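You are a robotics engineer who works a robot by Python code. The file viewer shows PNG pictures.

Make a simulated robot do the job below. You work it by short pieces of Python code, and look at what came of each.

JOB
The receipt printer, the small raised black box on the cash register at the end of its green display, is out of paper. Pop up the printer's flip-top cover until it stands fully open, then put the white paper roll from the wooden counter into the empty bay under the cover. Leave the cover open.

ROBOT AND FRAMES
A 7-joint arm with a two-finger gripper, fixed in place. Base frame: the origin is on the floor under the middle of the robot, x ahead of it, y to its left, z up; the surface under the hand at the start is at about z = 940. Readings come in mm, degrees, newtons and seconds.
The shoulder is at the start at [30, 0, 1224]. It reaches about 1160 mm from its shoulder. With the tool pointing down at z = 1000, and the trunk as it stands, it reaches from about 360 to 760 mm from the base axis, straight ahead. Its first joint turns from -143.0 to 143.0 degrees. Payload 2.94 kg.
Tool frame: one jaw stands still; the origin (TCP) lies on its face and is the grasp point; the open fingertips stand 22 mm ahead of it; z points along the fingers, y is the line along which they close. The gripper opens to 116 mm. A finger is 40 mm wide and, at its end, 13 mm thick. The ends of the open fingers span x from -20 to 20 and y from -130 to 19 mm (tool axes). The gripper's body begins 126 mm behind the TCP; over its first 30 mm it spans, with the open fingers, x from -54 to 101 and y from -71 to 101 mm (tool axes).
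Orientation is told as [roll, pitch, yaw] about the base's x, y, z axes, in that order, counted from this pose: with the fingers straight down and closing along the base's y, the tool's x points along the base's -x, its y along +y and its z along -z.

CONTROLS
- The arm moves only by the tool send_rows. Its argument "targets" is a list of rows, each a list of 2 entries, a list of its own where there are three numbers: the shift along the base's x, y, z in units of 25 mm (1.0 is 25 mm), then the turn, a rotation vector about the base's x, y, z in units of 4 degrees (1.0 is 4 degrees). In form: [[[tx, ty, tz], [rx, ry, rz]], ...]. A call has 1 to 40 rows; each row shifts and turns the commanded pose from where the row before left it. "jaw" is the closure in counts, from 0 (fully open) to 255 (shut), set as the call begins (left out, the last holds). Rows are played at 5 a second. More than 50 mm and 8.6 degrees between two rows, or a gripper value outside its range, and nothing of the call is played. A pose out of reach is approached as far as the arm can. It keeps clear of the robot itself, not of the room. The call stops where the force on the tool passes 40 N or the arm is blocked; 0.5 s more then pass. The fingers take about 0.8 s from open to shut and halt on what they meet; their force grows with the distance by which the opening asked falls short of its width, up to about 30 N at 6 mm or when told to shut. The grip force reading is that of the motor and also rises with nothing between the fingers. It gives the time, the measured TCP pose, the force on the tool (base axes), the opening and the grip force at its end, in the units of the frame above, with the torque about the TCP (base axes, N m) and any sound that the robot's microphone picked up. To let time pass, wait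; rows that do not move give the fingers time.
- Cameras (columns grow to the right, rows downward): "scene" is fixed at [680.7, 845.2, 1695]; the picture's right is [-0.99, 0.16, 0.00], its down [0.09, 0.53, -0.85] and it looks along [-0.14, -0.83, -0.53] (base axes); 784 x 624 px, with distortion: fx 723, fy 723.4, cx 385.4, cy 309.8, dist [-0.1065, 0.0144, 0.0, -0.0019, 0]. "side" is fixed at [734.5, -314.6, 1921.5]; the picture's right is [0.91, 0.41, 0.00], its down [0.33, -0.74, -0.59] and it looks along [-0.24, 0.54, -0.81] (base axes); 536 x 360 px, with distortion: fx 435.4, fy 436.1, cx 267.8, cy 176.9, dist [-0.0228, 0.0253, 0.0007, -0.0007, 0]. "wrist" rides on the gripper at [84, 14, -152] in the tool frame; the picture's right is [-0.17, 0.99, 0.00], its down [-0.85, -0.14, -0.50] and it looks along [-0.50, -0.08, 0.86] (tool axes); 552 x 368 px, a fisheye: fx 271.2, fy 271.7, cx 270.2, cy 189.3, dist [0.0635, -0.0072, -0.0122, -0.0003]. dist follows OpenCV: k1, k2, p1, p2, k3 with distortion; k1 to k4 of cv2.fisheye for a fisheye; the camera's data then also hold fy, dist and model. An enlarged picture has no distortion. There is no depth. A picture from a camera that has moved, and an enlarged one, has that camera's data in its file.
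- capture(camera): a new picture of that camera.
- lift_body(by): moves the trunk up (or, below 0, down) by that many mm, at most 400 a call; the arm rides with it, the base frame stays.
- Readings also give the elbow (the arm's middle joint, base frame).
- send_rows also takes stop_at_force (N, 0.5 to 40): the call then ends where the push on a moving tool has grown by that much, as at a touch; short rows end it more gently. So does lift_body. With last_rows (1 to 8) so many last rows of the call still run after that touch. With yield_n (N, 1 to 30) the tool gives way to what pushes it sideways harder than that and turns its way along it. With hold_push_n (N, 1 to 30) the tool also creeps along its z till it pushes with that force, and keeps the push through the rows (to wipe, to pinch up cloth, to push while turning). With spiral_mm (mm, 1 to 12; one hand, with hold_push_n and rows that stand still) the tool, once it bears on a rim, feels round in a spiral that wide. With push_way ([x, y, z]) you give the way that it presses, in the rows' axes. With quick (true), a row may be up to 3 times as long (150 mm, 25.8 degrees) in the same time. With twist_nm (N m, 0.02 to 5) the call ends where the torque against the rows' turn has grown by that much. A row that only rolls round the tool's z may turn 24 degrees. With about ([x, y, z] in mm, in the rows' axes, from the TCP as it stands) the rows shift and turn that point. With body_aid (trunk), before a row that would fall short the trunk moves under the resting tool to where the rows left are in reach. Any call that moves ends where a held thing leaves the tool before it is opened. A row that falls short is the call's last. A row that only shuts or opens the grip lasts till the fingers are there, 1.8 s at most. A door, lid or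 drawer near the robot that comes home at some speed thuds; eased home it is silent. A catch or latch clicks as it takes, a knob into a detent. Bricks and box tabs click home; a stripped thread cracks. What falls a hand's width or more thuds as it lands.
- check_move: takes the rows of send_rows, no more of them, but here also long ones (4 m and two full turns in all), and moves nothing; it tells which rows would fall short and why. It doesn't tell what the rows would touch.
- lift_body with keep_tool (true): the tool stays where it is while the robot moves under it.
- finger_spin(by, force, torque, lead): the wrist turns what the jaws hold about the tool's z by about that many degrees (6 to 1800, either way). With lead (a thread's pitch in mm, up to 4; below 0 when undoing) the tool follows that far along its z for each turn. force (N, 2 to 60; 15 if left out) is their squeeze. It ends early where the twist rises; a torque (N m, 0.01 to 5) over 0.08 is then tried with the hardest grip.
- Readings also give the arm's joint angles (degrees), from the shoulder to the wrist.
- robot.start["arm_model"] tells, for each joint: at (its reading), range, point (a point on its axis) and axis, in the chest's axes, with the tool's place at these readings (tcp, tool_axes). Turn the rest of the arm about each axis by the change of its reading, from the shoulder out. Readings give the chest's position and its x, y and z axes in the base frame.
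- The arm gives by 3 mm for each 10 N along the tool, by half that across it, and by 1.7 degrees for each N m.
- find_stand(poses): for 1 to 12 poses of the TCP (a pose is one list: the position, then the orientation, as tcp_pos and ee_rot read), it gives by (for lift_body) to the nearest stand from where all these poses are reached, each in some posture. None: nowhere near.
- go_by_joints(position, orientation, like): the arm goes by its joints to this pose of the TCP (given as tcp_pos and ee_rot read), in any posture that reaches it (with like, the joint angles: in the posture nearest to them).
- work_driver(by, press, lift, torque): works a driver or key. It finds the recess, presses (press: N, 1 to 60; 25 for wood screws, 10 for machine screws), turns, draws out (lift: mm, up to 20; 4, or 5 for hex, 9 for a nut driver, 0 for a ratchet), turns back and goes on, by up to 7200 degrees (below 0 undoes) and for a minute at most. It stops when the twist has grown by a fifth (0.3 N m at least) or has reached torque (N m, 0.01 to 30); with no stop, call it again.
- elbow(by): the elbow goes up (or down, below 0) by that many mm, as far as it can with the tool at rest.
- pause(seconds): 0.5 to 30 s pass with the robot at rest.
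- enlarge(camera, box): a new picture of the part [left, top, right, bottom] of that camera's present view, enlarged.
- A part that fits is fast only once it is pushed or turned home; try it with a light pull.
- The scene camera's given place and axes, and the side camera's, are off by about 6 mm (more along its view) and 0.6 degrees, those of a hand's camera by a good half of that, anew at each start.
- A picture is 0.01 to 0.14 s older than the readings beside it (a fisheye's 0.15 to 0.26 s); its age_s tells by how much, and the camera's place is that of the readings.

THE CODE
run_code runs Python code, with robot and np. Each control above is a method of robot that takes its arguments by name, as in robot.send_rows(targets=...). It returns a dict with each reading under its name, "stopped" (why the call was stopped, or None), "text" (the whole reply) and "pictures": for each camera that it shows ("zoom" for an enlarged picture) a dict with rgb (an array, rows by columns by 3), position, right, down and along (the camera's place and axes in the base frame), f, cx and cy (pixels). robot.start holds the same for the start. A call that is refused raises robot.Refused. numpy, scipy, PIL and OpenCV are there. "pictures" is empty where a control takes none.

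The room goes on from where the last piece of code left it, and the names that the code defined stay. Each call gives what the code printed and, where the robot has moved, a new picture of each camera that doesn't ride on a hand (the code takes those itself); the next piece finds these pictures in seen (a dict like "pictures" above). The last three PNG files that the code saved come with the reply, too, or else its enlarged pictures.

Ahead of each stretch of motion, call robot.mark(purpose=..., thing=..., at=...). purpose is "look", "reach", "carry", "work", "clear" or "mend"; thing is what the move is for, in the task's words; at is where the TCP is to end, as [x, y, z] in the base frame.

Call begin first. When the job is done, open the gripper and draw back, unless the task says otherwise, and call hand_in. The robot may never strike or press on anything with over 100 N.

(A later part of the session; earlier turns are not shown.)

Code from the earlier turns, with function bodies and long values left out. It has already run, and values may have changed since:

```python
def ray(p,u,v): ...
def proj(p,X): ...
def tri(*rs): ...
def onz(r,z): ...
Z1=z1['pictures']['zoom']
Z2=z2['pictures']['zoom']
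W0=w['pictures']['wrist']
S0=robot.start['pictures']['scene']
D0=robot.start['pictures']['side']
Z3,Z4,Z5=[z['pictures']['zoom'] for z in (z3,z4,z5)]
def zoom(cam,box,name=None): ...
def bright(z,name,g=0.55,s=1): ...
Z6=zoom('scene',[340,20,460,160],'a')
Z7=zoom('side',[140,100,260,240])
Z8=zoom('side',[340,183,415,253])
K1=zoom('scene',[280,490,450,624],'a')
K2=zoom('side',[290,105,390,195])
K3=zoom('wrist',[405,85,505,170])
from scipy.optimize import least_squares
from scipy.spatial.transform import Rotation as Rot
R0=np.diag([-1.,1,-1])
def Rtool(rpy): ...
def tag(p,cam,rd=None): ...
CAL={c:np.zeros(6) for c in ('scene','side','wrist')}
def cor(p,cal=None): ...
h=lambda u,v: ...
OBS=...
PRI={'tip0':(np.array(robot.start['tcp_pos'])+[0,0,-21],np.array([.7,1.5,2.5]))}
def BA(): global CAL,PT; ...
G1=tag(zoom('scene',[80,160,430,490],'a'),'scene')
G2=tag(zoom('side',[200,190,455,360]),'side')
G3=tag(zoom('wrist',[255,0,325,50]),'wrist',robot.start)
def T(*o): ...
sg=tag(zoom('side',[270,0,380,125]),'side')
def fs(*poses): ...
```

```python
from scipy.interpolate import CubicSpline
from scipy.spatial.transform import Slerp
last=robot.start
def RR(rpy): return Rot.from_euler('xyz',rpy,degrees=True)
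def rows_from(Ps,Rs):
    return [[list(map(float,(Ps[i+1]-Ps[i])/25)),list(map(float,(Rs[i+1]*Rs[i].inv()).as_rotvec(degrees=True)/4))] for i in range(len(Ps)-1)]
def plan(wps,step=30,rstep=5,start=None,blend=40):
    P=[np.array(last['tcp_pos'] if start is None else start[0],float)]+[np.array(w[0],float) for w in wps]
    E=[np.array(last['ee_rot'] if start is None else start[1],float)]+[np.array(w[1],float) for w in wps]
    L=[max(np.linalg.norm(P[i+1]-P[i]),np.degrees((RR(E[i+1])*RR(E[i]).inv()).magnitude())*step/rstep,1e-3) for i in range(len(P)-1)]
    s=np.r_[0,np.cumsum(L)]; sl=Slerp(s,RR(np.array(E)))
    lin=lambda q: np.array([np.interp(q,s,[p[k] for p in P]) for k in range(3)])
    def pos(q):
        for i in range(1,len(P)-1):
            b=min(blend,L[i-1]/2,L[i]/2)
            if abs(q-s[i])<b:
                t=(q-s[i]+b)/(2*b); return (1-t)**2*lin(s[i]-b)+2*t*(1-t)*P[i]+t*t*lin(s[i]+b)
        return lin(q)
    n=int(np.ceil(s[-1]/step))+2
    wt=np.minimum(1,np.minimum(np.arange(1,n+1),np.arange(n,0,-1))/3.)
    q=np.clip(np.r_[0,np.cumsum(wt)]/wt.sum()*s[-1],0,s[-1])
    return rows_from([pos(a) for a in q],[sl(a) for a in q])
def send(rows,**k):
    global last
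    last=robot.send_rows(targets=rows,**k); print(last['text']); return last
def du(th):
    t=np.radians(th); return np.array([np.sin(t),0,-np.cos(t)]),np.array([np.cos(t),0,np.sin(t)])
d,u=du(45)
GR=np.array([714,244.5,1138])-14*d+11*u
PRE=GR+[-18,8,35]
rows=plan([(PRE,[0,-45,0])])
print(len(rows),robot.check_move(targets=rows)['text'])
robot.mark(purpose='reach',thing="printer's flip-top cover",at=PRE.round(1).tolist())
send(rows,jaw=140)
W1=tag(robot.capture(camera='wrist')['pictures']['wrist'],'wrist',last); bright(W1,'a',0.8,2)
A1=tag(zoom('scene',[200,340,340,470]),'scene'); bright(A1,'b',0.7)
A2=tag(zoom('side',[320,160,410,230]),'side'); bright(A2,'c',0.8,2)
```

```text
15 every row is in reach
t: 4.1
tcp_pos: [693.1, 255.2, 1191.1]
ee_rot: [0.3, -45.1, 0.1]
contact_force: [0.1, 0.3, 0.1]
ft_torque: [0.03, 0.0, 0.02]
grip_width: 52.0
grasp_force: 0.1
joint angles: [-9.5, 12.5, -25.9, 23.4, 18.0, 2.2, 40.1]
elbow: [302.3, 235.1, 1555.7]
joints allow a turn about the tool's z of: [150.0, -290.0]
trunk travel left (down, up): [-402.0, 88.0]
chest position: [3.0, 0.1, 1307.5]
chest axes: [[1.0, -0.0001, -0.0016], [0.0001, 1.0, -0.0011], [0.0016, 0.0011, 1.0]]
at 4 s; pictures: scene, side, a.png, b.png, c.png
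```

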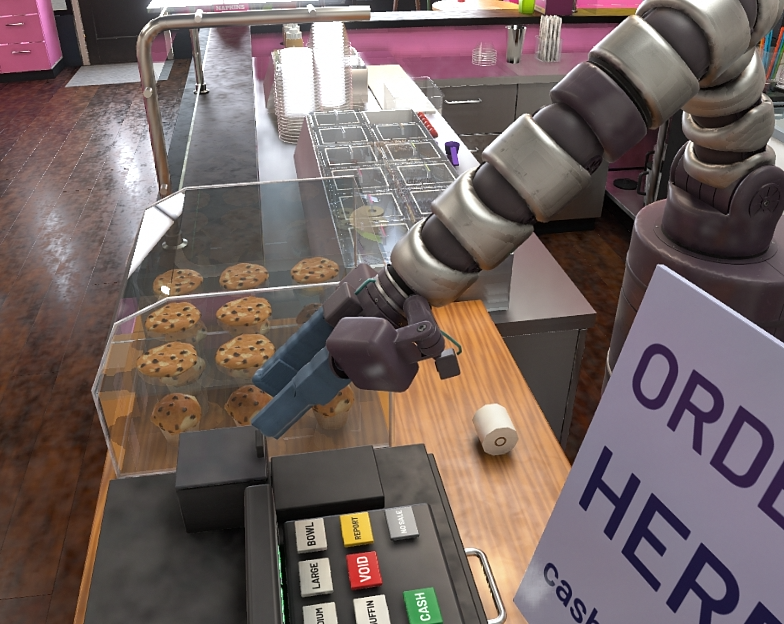

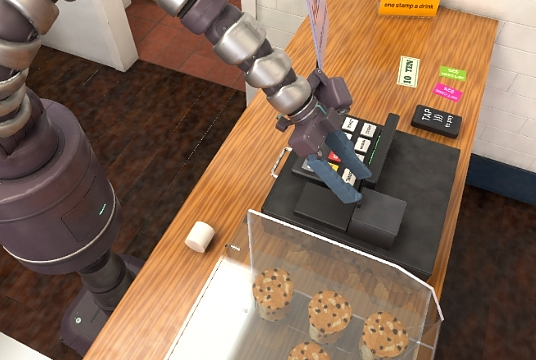

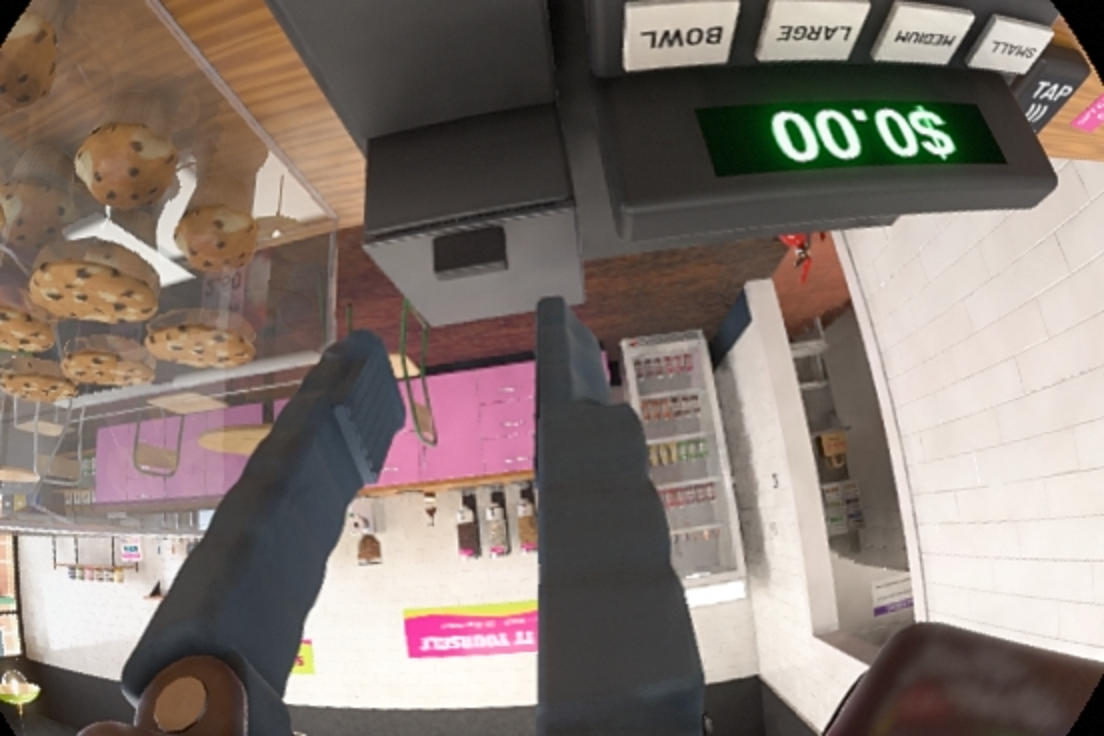

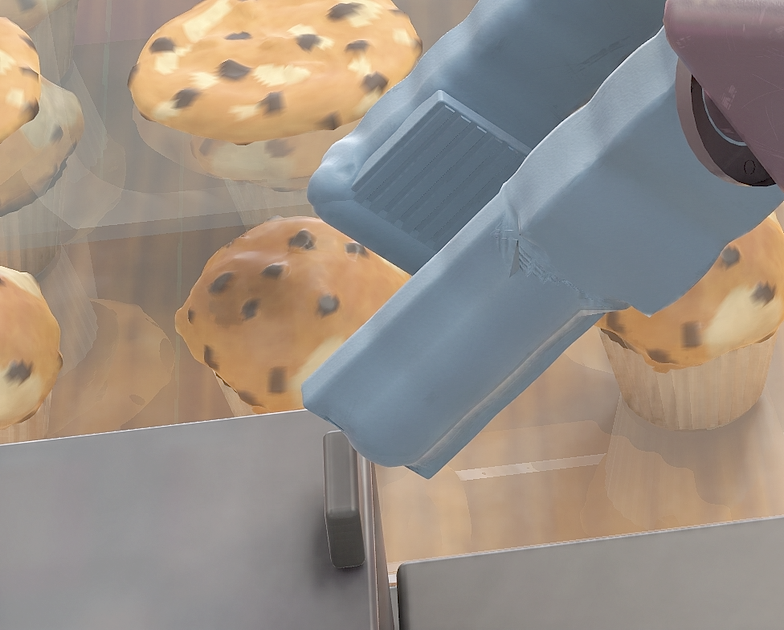

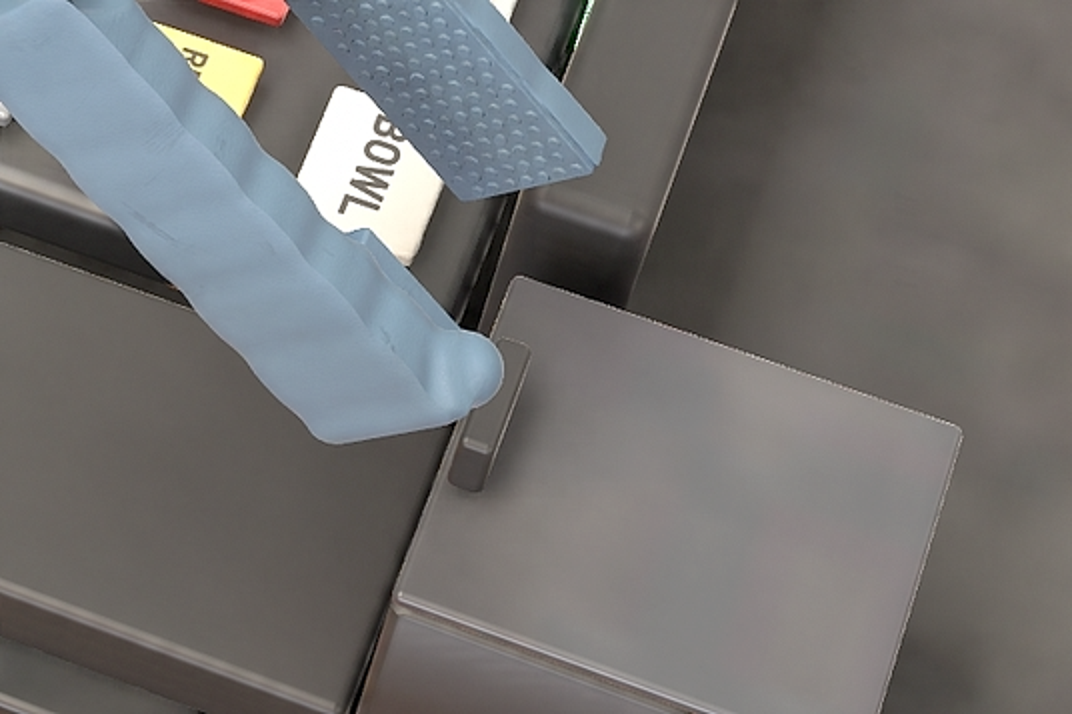

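```python
rd1=last
def totool(X,rd=None):
    rd=rd or last
    return (Rtool(rd['ee_rot']).T@(np.array(X)-rd['tcp_pos'])).round(1)
def fromtool(x,rd=None):
    rd=rd or last
    return np.array(rd['tcp_pos'])+Rtool(rd['ee_rot'])@np.array(x,float)
for nm,a,b in (('fixed upper inner',(303,387),h(594,171)),('fixed upper outer',(304,406),h(604,155)),('mov pad base upper',(441,91),h(368,230)),('mov pad tip upper',(352,186),h(462,328)),('mov bulge centre',(330,185),h(468,372))):
    X,e=T((A1,a),(A2,b)); print(nm,X,e,totool(X))
A3=tag(zoom('wrist',[150,70,320,250]),'wrist',last); bright(A3,'a',0.6,2)
print(A3['rgb'].shape)
for n in ('n-','n+','f-','f+','tab-','tab+'): print(n,(proj(cor(A3),PT[n])*2).round())
def onplane(r,p0,n):
    o,dd=r; return o+dd*((np.array(p0)-o)@n)/(dd@n)
Ry=Rtool(last['ee_rot'])[:,1]
for uv in (h(594,171),h(462,201)): print('side',totool(onplane(ray(cor(A2),*uv),last['tcp_pos'],Ry)))
for uv in ((303,387),): print('scene',totool(onplane(ray(cor(A1),*uv),last['tcp_pos'],Ry)))
for uv in ((304,406),(429,479)): print('scene',totool(onplane(ray(cor(A1),*uv),fromtool([0,5,0]),Ry)))
```

```text
fixed upper inner [ 718.   255.  1192.3] [0.2, 0.2] [-18.4  -0.3  16.8]
fixed upper outer [ 718.4  260.4 1191.5] [0.1, 0.1] [-18.1   5.1  17.7]
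mov pad base upper [ 682.9  197.3 1225.8] [0.0, 0.0] [-17.3 -57.7 -32.1]
mov pad tip upper [ 705.1  199.2 1203. ] [0.1, 0.1] [-16.8 -56.   -0.3]
mov bulge centre [ 709.7  192.6 1199. ] [0.7, 0.7] [-17.2 -62.7   5.8]
(552, 552, 3)
n- [[244. 372.]]
n+ [[865. 275.]]
f- [[466. 607.]]
f+ [[894. 545.]]
tab- [[472. 477.]]
tab+ [[670. 444.]]
side [-18.   -0.   16.9]
side [15.5 -0.  16.8]
scene [-18.8  -0.   16.8]
scene [-18.    5.   17.6]
scene [17.4  5.  17.7]
at 4 s; pictures: a.png
```

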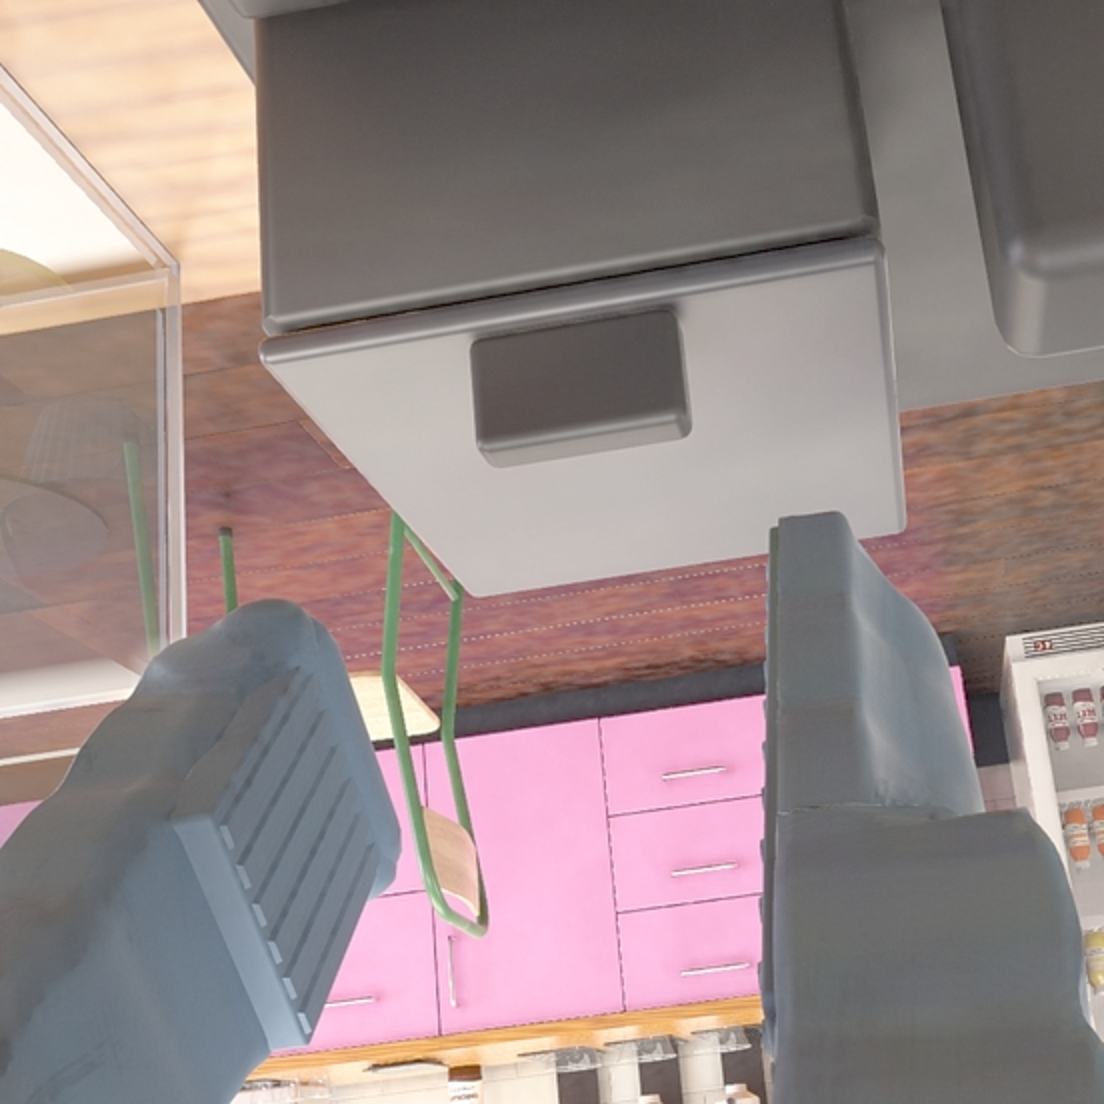

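```python
rd0=robot.start
OBS.pop('tip0',None);PRI.clear()
for n,uv in (('n-',h(263,357)),('n+',h(883,258)),('f-',h(472,597)),('f+',h(905,533)),('tab-',h(488,457)),('tab+',h(686,426))): OBS[n].append((A3,uv))
OBS['case1']=[(G1,(651,227)),(G2,h(208,84))]
OBS['case2']=[(G1,(232,265)),(G2,h(826,319))]
OBS['r1']=[(Z3,(361,300)),(Z4,(300,92))]
OBS['r2']=[(Z3,(516,321)),(Z4,(229,76))]
OBS['r3']=[(Z3,(171,233)),(Z4,(284,262)),(G3,(174,388))]
OBS['bowlO'].append((W1,h(697,36)))
TOBS={'ui':[(A1,(303,387),rd1),(A2,h(594,171),rd1),(Z7,h(699,355),rd0),(Z6,(349,563),rd0)],
'uo':[(A1,(304,406),rd1),(A2,h(604,155),rd1),(Z6,(353,577),rd0)],
'li':[(A2,h(461,201),rd1),(Z7,h(597,319),rd0),(A3,h(778,517),rd1)],
'lo':[(A1,(429,479),rd1),(Z6,(481,570),rd0),(A3,h(840,511),rd1)]}
TP={'ui':np.array([-17.5,0.5,18]),'uo':np.array([-17.5,6,18]),'li':np.array([17.5,0.5,18]),'lo':np.array([17.5,6,18])}
def BA():
    global CAL,PT,TP
    names=list(OBS); tn=list(TOBS)
    x0=np.concatenate([CAL['scene'],CAL['side'],CAL['wrist']]+[tri(*[ray(cor(p),*uv) for p,uv in OBS[n]])[0] for n in names]+[TP[n] for n in tn])
    k=18+3*len(names)
    def f(x):
        cal={'scene':x[:6],'side':x[6:12],'wrist':x[12:18]}
        r=[x[:3]/5,x[3:6]/.4,x[6:9]/5,x[9:12]/.4,x[12:15]/2.5,x[15:18]/.25]
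        for i,n in enumerate(names):
            X=x[18+3*i:21+3*i]
            for p,uv in OBS[n]:
                o,d=ray(cor(p,cal),*uv); r.append(np.cross(X-o,d)/(0.3+0.0005*np.linalg.norm(X-o)))
        tp={n:x[k+3*i:k+3*i+3] for i,n in enumerate(tn)}
        for n in tn:
            for p,uv,rd in TOBS[n]:
                X=fromtool(tp[n],rd);o,d=ray(cor(p,cal),*uv); r.append(np.cross(X-o,d)/0.8)
        r.append(np.array([(tp['ui'][0]+tp['li'][0])/1,(tp['uo'][0]+tp['lo'][0])/1,(tp['ui'][1]-.7)/1,(tp['li'][1]-.7)/1,(tp['ui'][2]-tp['li'][2])/.5,(tp['uo'][2]-tp['lo'][2])/.5]))
        return np.concatenate(r)
    s=least_squares(f,x0,loss='soft_l1',f_scale=2); x=s.x
    CAL={'scene':x[:6],'side':x[6:12],'wrist':x[12:18]}
    PT={n:x[18+3*i:21+3*i] for i,n in enumerate(names)}
    TP={n:x[k+3*i:k+3*i+3] for i,n in enumerate(tn)}
    for c in CAL: print(c,CAL[c].round(2))
    for n in names:
        print(n,PT[n].round(1),[round(float(np.linalg.norm(np.cross(PT[n]-o,d))),1) for o,d in [ray(cor(p),*uv) for p,uv in OBS[n]]])
    for n in tn: print(n,TP[n].round(1))
BA()
for nm,a,b in (('mov pad base upper',(441,91),h(368,230)),('mov pad tip upper',(352,186),h(462,328)),('mov bulge centre',(330,185),h(468,372))):
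    X,e=T((A1,a),(A2,b)); print(nm,X,e,totool(X))
for th in (60,65,70,75):
    print(th,robot.check_move(targets=plan([([712,248,1152],[0,-th,0])]))['text'])
```

```text
scene [-0.87  5.59 -1.4   0.02 -0.09 -0.52]
side [ 4.18 -5.51  1.77 -0.22 -0.06 -0.27]
wrist [ 0.61 -1.77  0.4  -0.07  0.1  -0.17]
voidO [ 620.   381.8 1077.3] [0.5, 0.4, 0.3]
bowlO [ 669.2  328.4 1078. ] [0.5, 0.8, 0.3, 0.2]
noO [ 569.7  332.2 1077.8] [0.2, 0.7, 0.3]
cashA [ 570.1  437.4 1078.5] [0.2, 0.1, 0.2]
n- [ 710.1  185.9 1121.6] [0.2, 0.3, 0.6, 0.2]
f- [ 808.3  185.9 1122.5] [0.4, 0.5, 0.3, 0.4]
f+ [ 808.3  274.3 1123.1] [0.3, 0.5, 0.3, 0.0]
n+ [ 710.   274.2 1122.8] [0.4, 0.7, 0.2, 0.1]
tab- [ 715.4  215.9 1140.2] [0.1, 0.5, 0.3, 0.1]
tab+ [ 715.5  244.1 1140.2] [0.3, 0.8, 0.3, 0.0]
case1 [ 534.3   58.1 1230.9] [0.1, 0.0]
case2 [ 814.3   58.2 1230.4] [0.5, 0.4]
r1 [388.1 108.  996.2] [0.2, 0.2]
r2 [356.7 107.8 986.1] [0.3, 0.3]
r3 [407.8  54.1 969.4] [0.4, 0.4, 0.4]
ui [-17.5   0.7  19.9]
uo [-17.4   6.5  20.8]
li [17.1  0.9 20.1]
lo [17.5  8.5 20.5]
mov pad base upper [ 684.1  198.4 1223.3] [0.1, 0.1] [-16.4 -56.6 -29.5]
mov pad tip upper [ 706.5  200.2 1200.2] [0.0, 0.0] [-15.8 -55.    2.7]
mov bulge centre [ 711.1  193.6 1196.2] [0.7, 0.7] [-16.2 -61.7   8.8]
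60 every row is in reach
65 every row is in reach
70 every row is in reach
75 every row is in reach
at 4 s; pictures: scene, side
```

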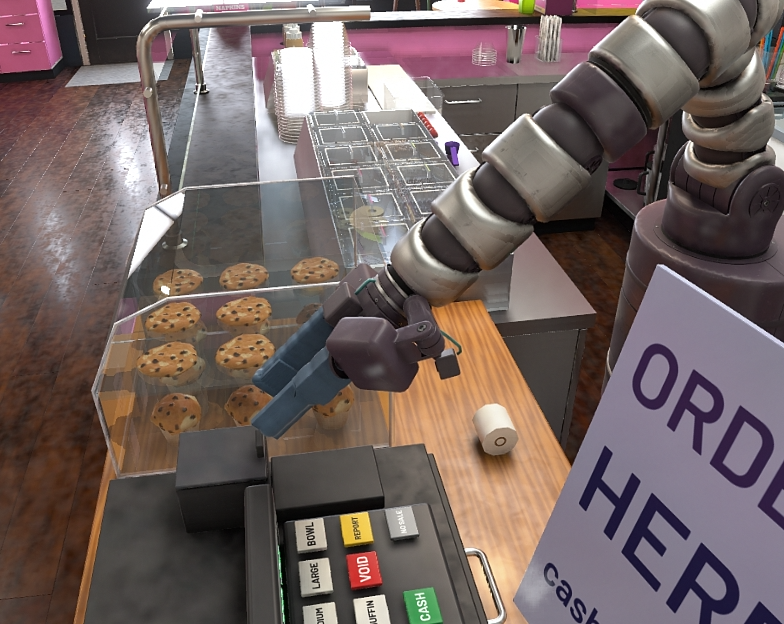

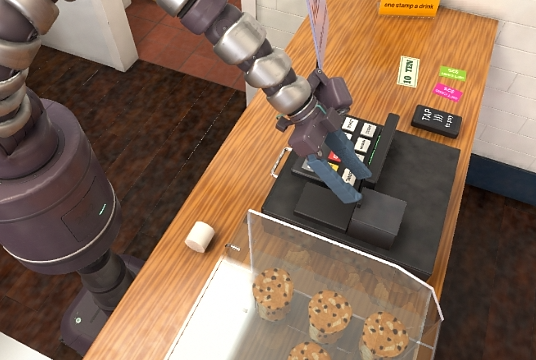

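```python
d,u=du(70)
PIV=np.array([715.4,245.3,1135.9])
GR=PIV-6*d+11*u
robot.mark(purpose='reach',thing="tab of the printer's flip-top cover",at=GR.round(1).tolist())
rows=plan([(GR+[-2,4,10],[0,-69,0]),(GR+[0,1.8,0],[0,-70,0])],step=12,rstep=4,blend=8)
print(len(rows))
send(rows,jaw=155,stop_at_force=5)
def look3(sb,db,wb):
    a=tag(zoom('scene',sb),'scene'); bright(a,'a',0.7)
    b=tag(zoom('side',db),'side'); bright(b,'b',0.8,2)
    c=tag(zoom('wrist',wb),'wrist',last); bright(c,'c',0.65,2)
    return a,b,c
B1,B2,B3=look3([210,380,330,480],[320,160,410,230],[170,70,330,230])
```

```text
9
t: 6.7
tcp_pos: [712.1, 246.0, 1149.9]
ee_rot: [-0.4, -70.0, 0.2]
contact_force: [0.3, -0.3, -0.8]
ft_torque: [-0.03, 0.0, 0.01]
grip_width: 45.3
grasp_force: 0.0
joint angles: [-15.9, 17.7, -29.4, 26.9, 63.6, -13.4, 10.9]
elbow: [293.8, 271.6, 1435.7]
joints allow a turn about the tool's z of: [210.0, -180.0]
trunk travel left (down, up): [-402.0, 88.0]
chest position: [2.0, 2.3, 1306.0]
chest axes: [[1.0, 0.0, -0.0017], [0.0, 1.0, -0.0013], [0.0017, 0.0013, 1.0]]
at 7 s; pictures: scene, side, a.png, b.png, c.png
```

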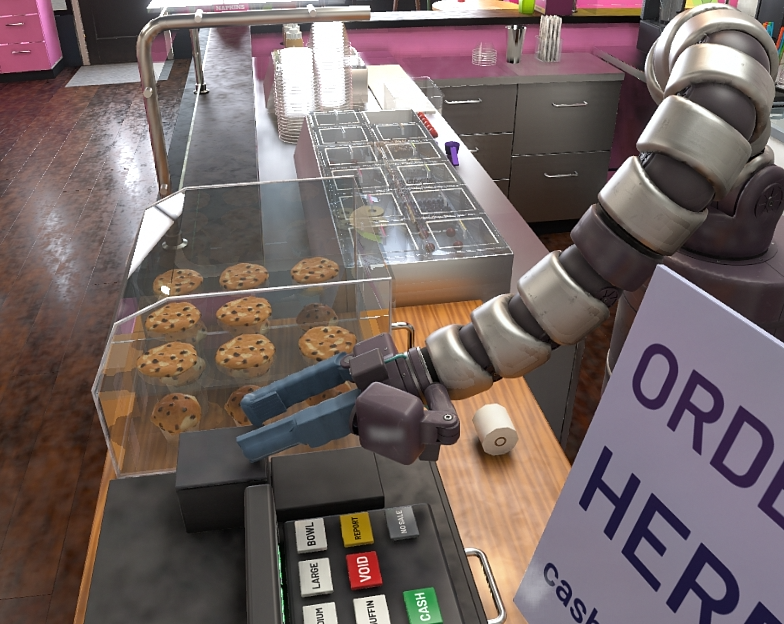

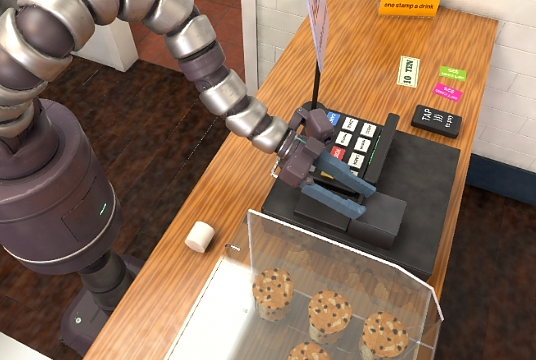

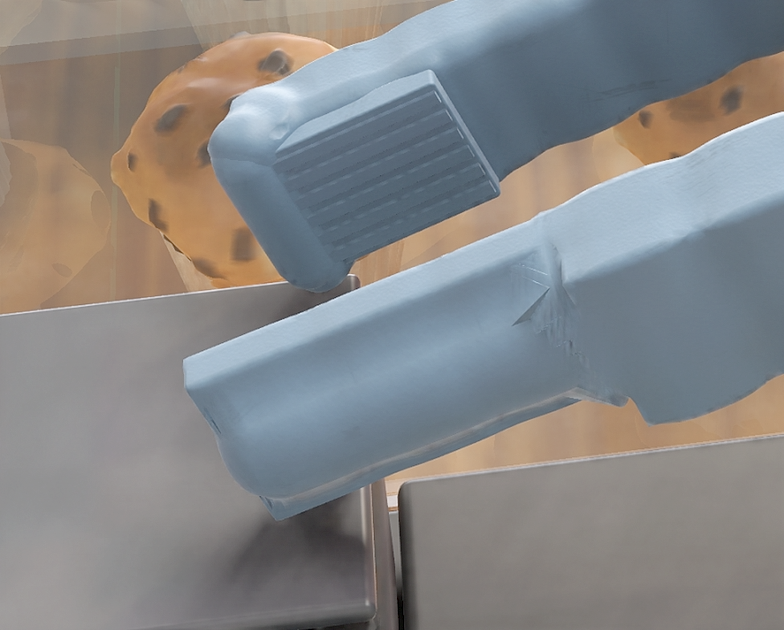

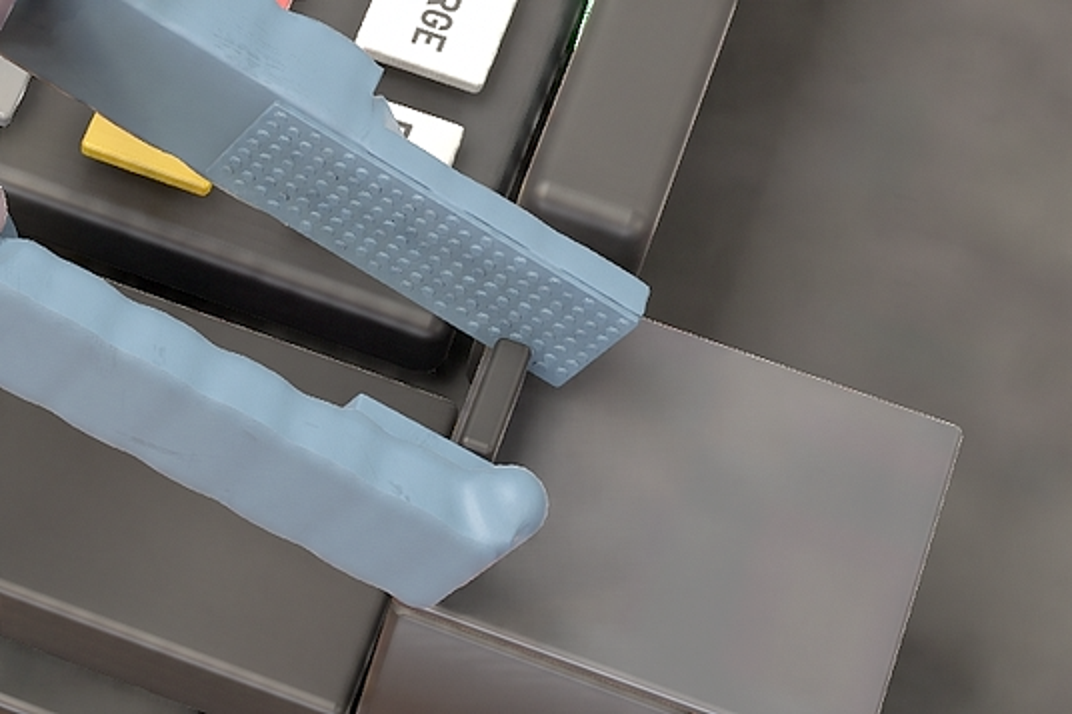

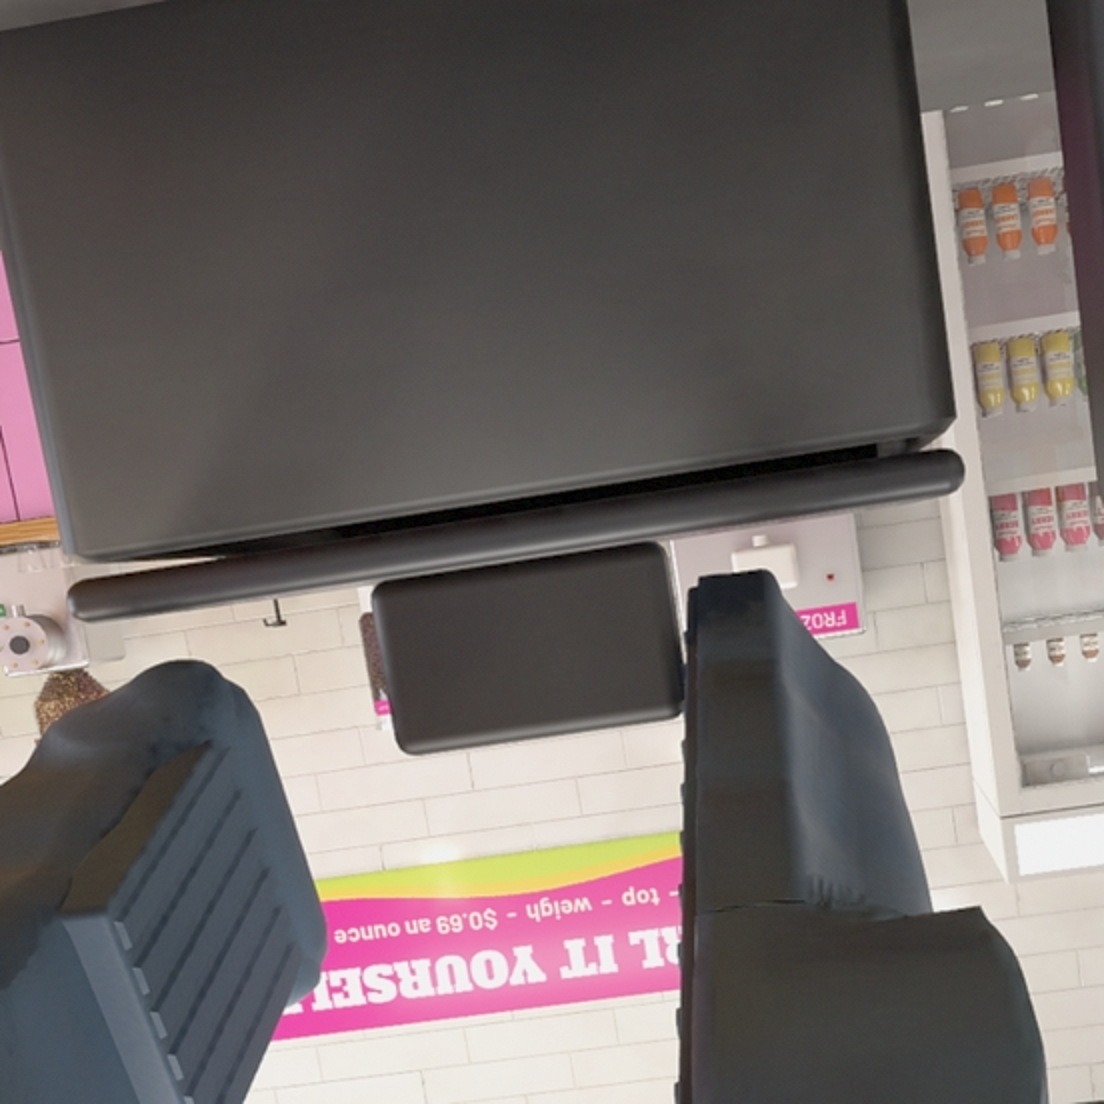

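```python
Z=[[0,0,0],[0,0,0]]
send([[[1.5/25,-0.5/25,-2.3/25],[0,0,0]],Z,Z,Z],jaw=205)
B1,B2,B3=look3([210,380,330,480],[320,160,410,230],[170,70,330,230])
```

```text
t: 8.0
tcp_pos: [714.7, 245.2, 1147.0]
ee_rot: [-0.5, -70.0, 0.0]
contact_force: [-2.4, -0.4, 0.6]
mean force: [-2.47, 0.34, 1.25]
ft_torque: [0.35, 0.13, 0.15]
grip_width: 29.3
grasp_force: 30.1
joint angles: [-15.7, 17.8, -29.2, 26.8, 63.7, -13.4, 10.3]
elbow: [296.3, 267.4, 1440.3]
joints allow a turn about the tool's z of: [210.0, -180.0]
trunk travel left (down, up): [-402.0, 88.0]
chest position: [1.8, 1.1, 1305.8]
chest axes: [[1.0, 0.0, -0.0013], [0.0, 1.0, -0.0013], [0.0013, 0.0013, 1.0]]
at 8 s; pictures: scene, side, a.png, b.png, c.png
```

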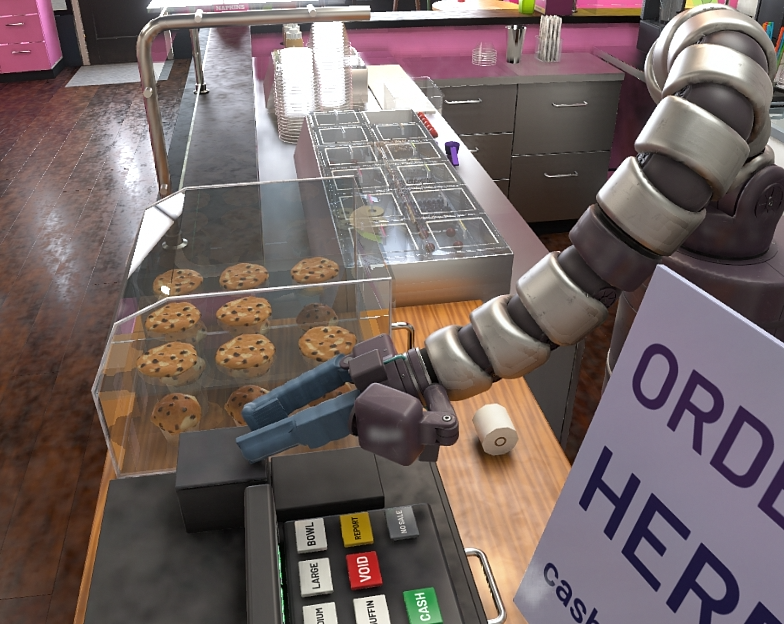

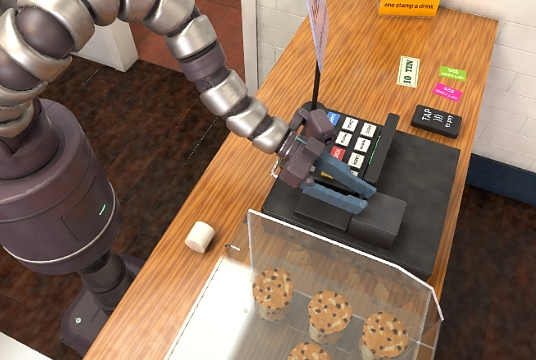

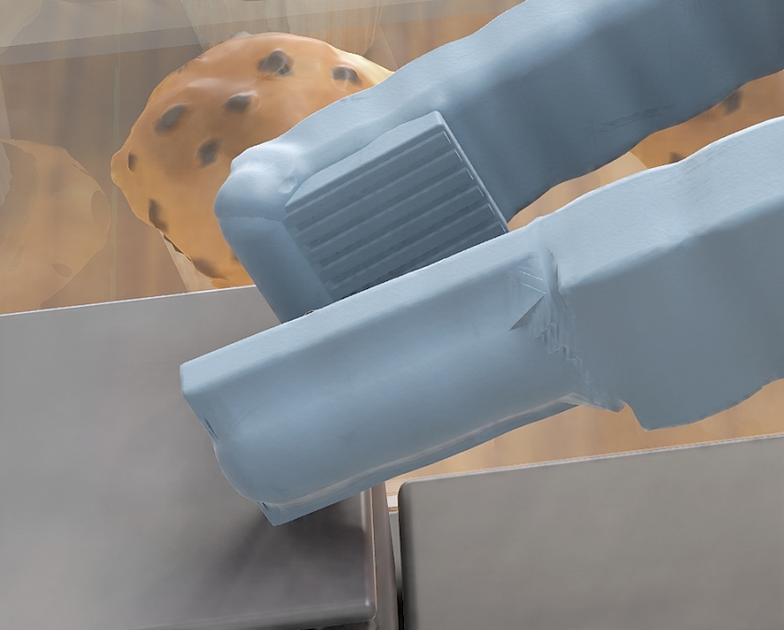

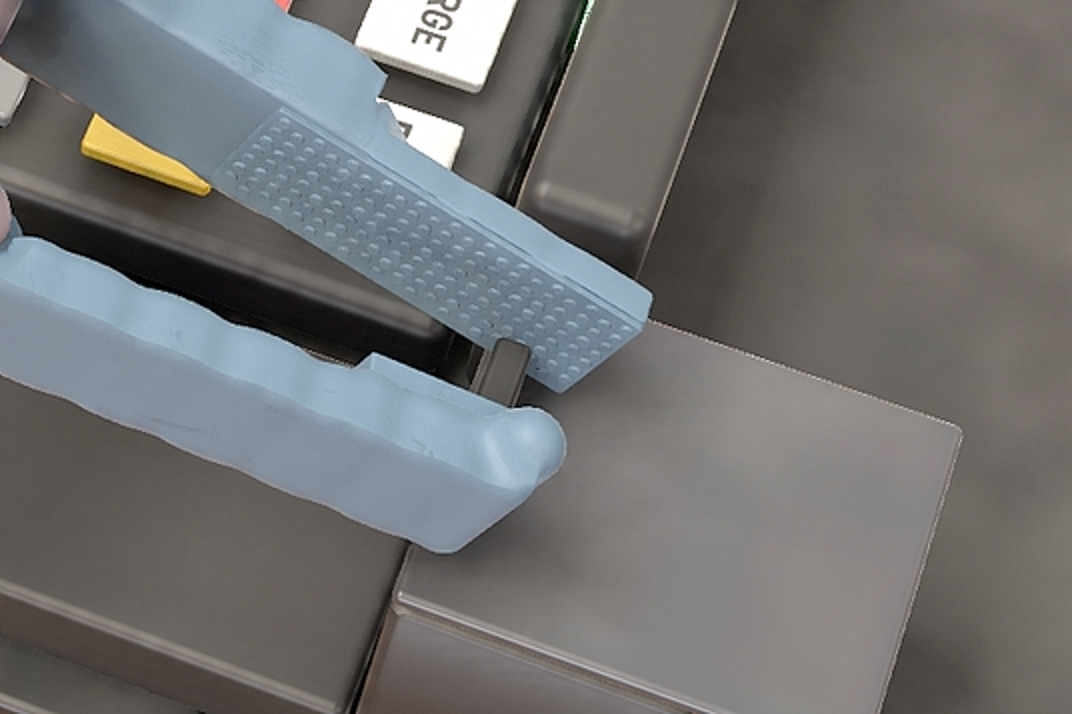

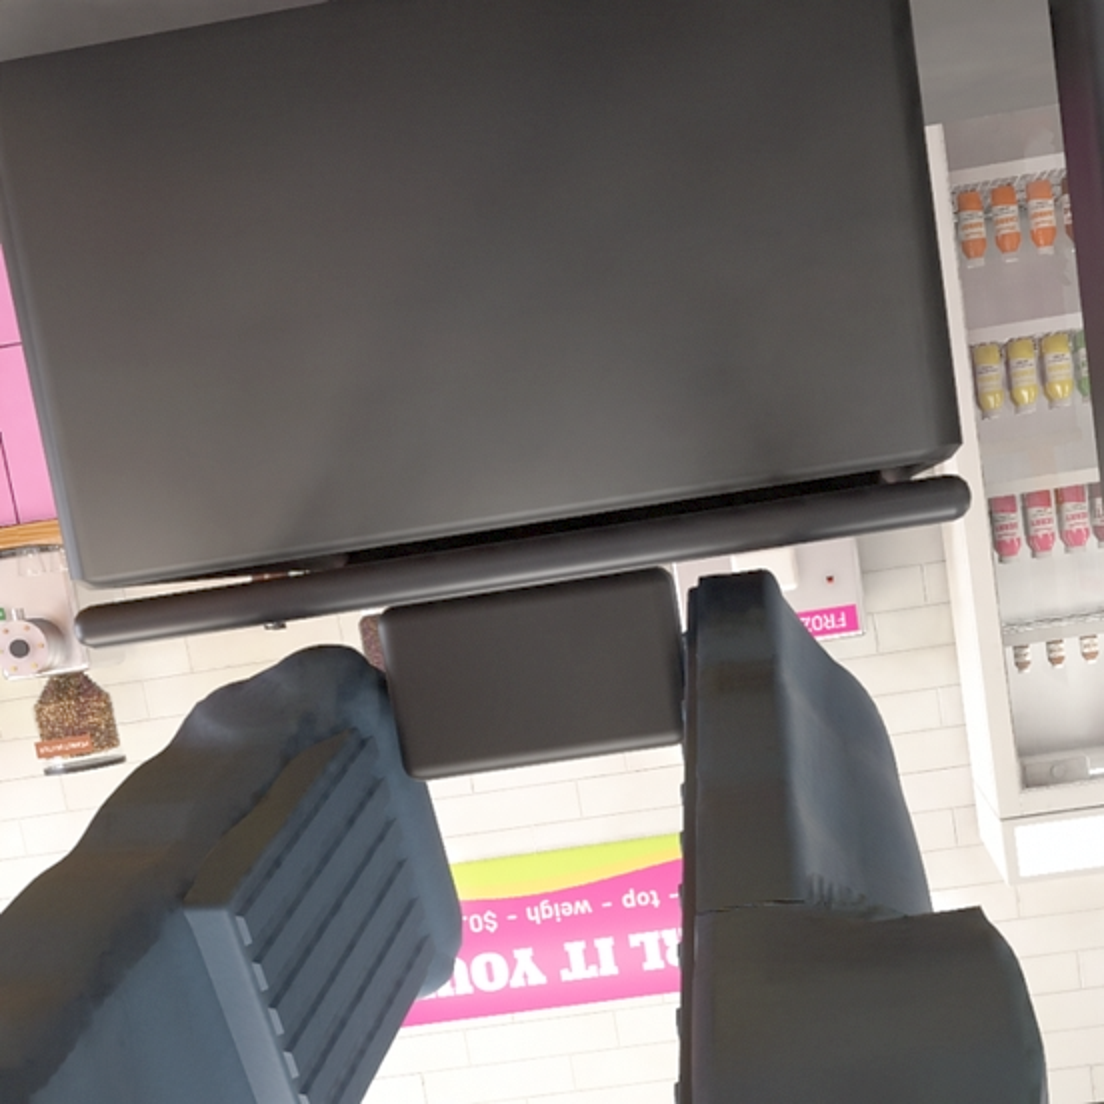

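```python
H=np.array([807.5,245.2,1119.5])
PIV=np.array([716.0,245.2,1136.0])
rdg=last
pt=totool(PIV); print('pivot in tool',pt)
def arcpose(al,th):
    P=H+Rot.from_euler('y',al,degrees=True).apply(PIV-H)
    e=[0,-th,0]
    return P-Rtool(e)@pt,RR(e)
def arcrows(als,ths):
    pr=[arcpose(a,t) for a,t in zip(als,ths)]
    return rows_from([p for p,_ in pr],[r for _,r in pr]),pr[-1][0]
als=np.r_[0,1.5,3.5,6,9,12.5,16,20,24,28,31.5,34]
rows,end=arcrows(als,70-0.8*als)
full=np.linspace(0,105,22)
for the in (22,25,28): print(the,robot.check_move(targets=arcrows(full,np.maximum(70-0.8*full,the))[0])['text'])
robot.mark(purpose='work',thing="printer's flip-top cover",at=end.round(1).tolist())
print(end)
send(rows,stop_at_force=18)
B1,B2,B3=look3([160,340,330,500],[320,150,420,250],[150,50,350,250])
```

```text
pivot in tool [9.9 0.  5. ]
22 would fall short: row 13, 14, 15, 16, 17, 18, 19, 20, 21 (row 13: joint 5 at its end (1 is at the shoulder); short by 10.0 mm and 0.0 degrees; no clear posture reaches the last pose from here; it does with the tool turned by [10.0, -11.0, 4.0] degrees about the base axes; with body_aid the robot looks for a place from which the rows are in reach)
25 would fall short: row 15, 16, 17, 18, 19, 20, 21 (row 15: joint 5 at its end (1 is at the shoulder); short by 6.0 mm and 0.0 degrees; no clear posture reaches the last pose from here; it does with the tool turned by [14.0, 0.0, 6.0] degrees about the base axes; with body_aid the robot looks for a place from which the rows are in reach)
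28 would fall short: row 18, 19, 20, 21 (row 18: joint 5 at its end (1 is at the shoulder); short by 10.0 mm and 0.0 degrees; another posture of the arm reaches the last pose; with body_aid the robot looks for a place from which the rows are in reach)
[ 744.73646416  245.2        1194.74038885]
t: 10.8
tcp_pos: [740.5, 244.5, 1195.6]
ee_rot: [-0.5, -42.5, -0.5]
contact_force: [-6.9, -0.5, 3.5]
ft_torque: [-0.06, 0.19, -0.29]
grip_width: 29.3
grasp_force: 30.3
joint angles: [-35.2, 15.4, 8.2, 21.0, 102.2, -8.4, -93.4]
elbow: [390.9, 165.2, 1569.0]
joints allow a turn about the tool's z of: [280.0, -80.0]
trunk travel left (down, up): [-402.0, 88.0]
chest position: [2.2, 0.6, 1306.2]
chest axes: [[1.0, -0.0005, -0.001], [0.0005, 1.0, -0.0007], [0.001, 0.0007, 1.0]]
at 11 s; pictures: scene, side, a.png, b.png, c.png
```

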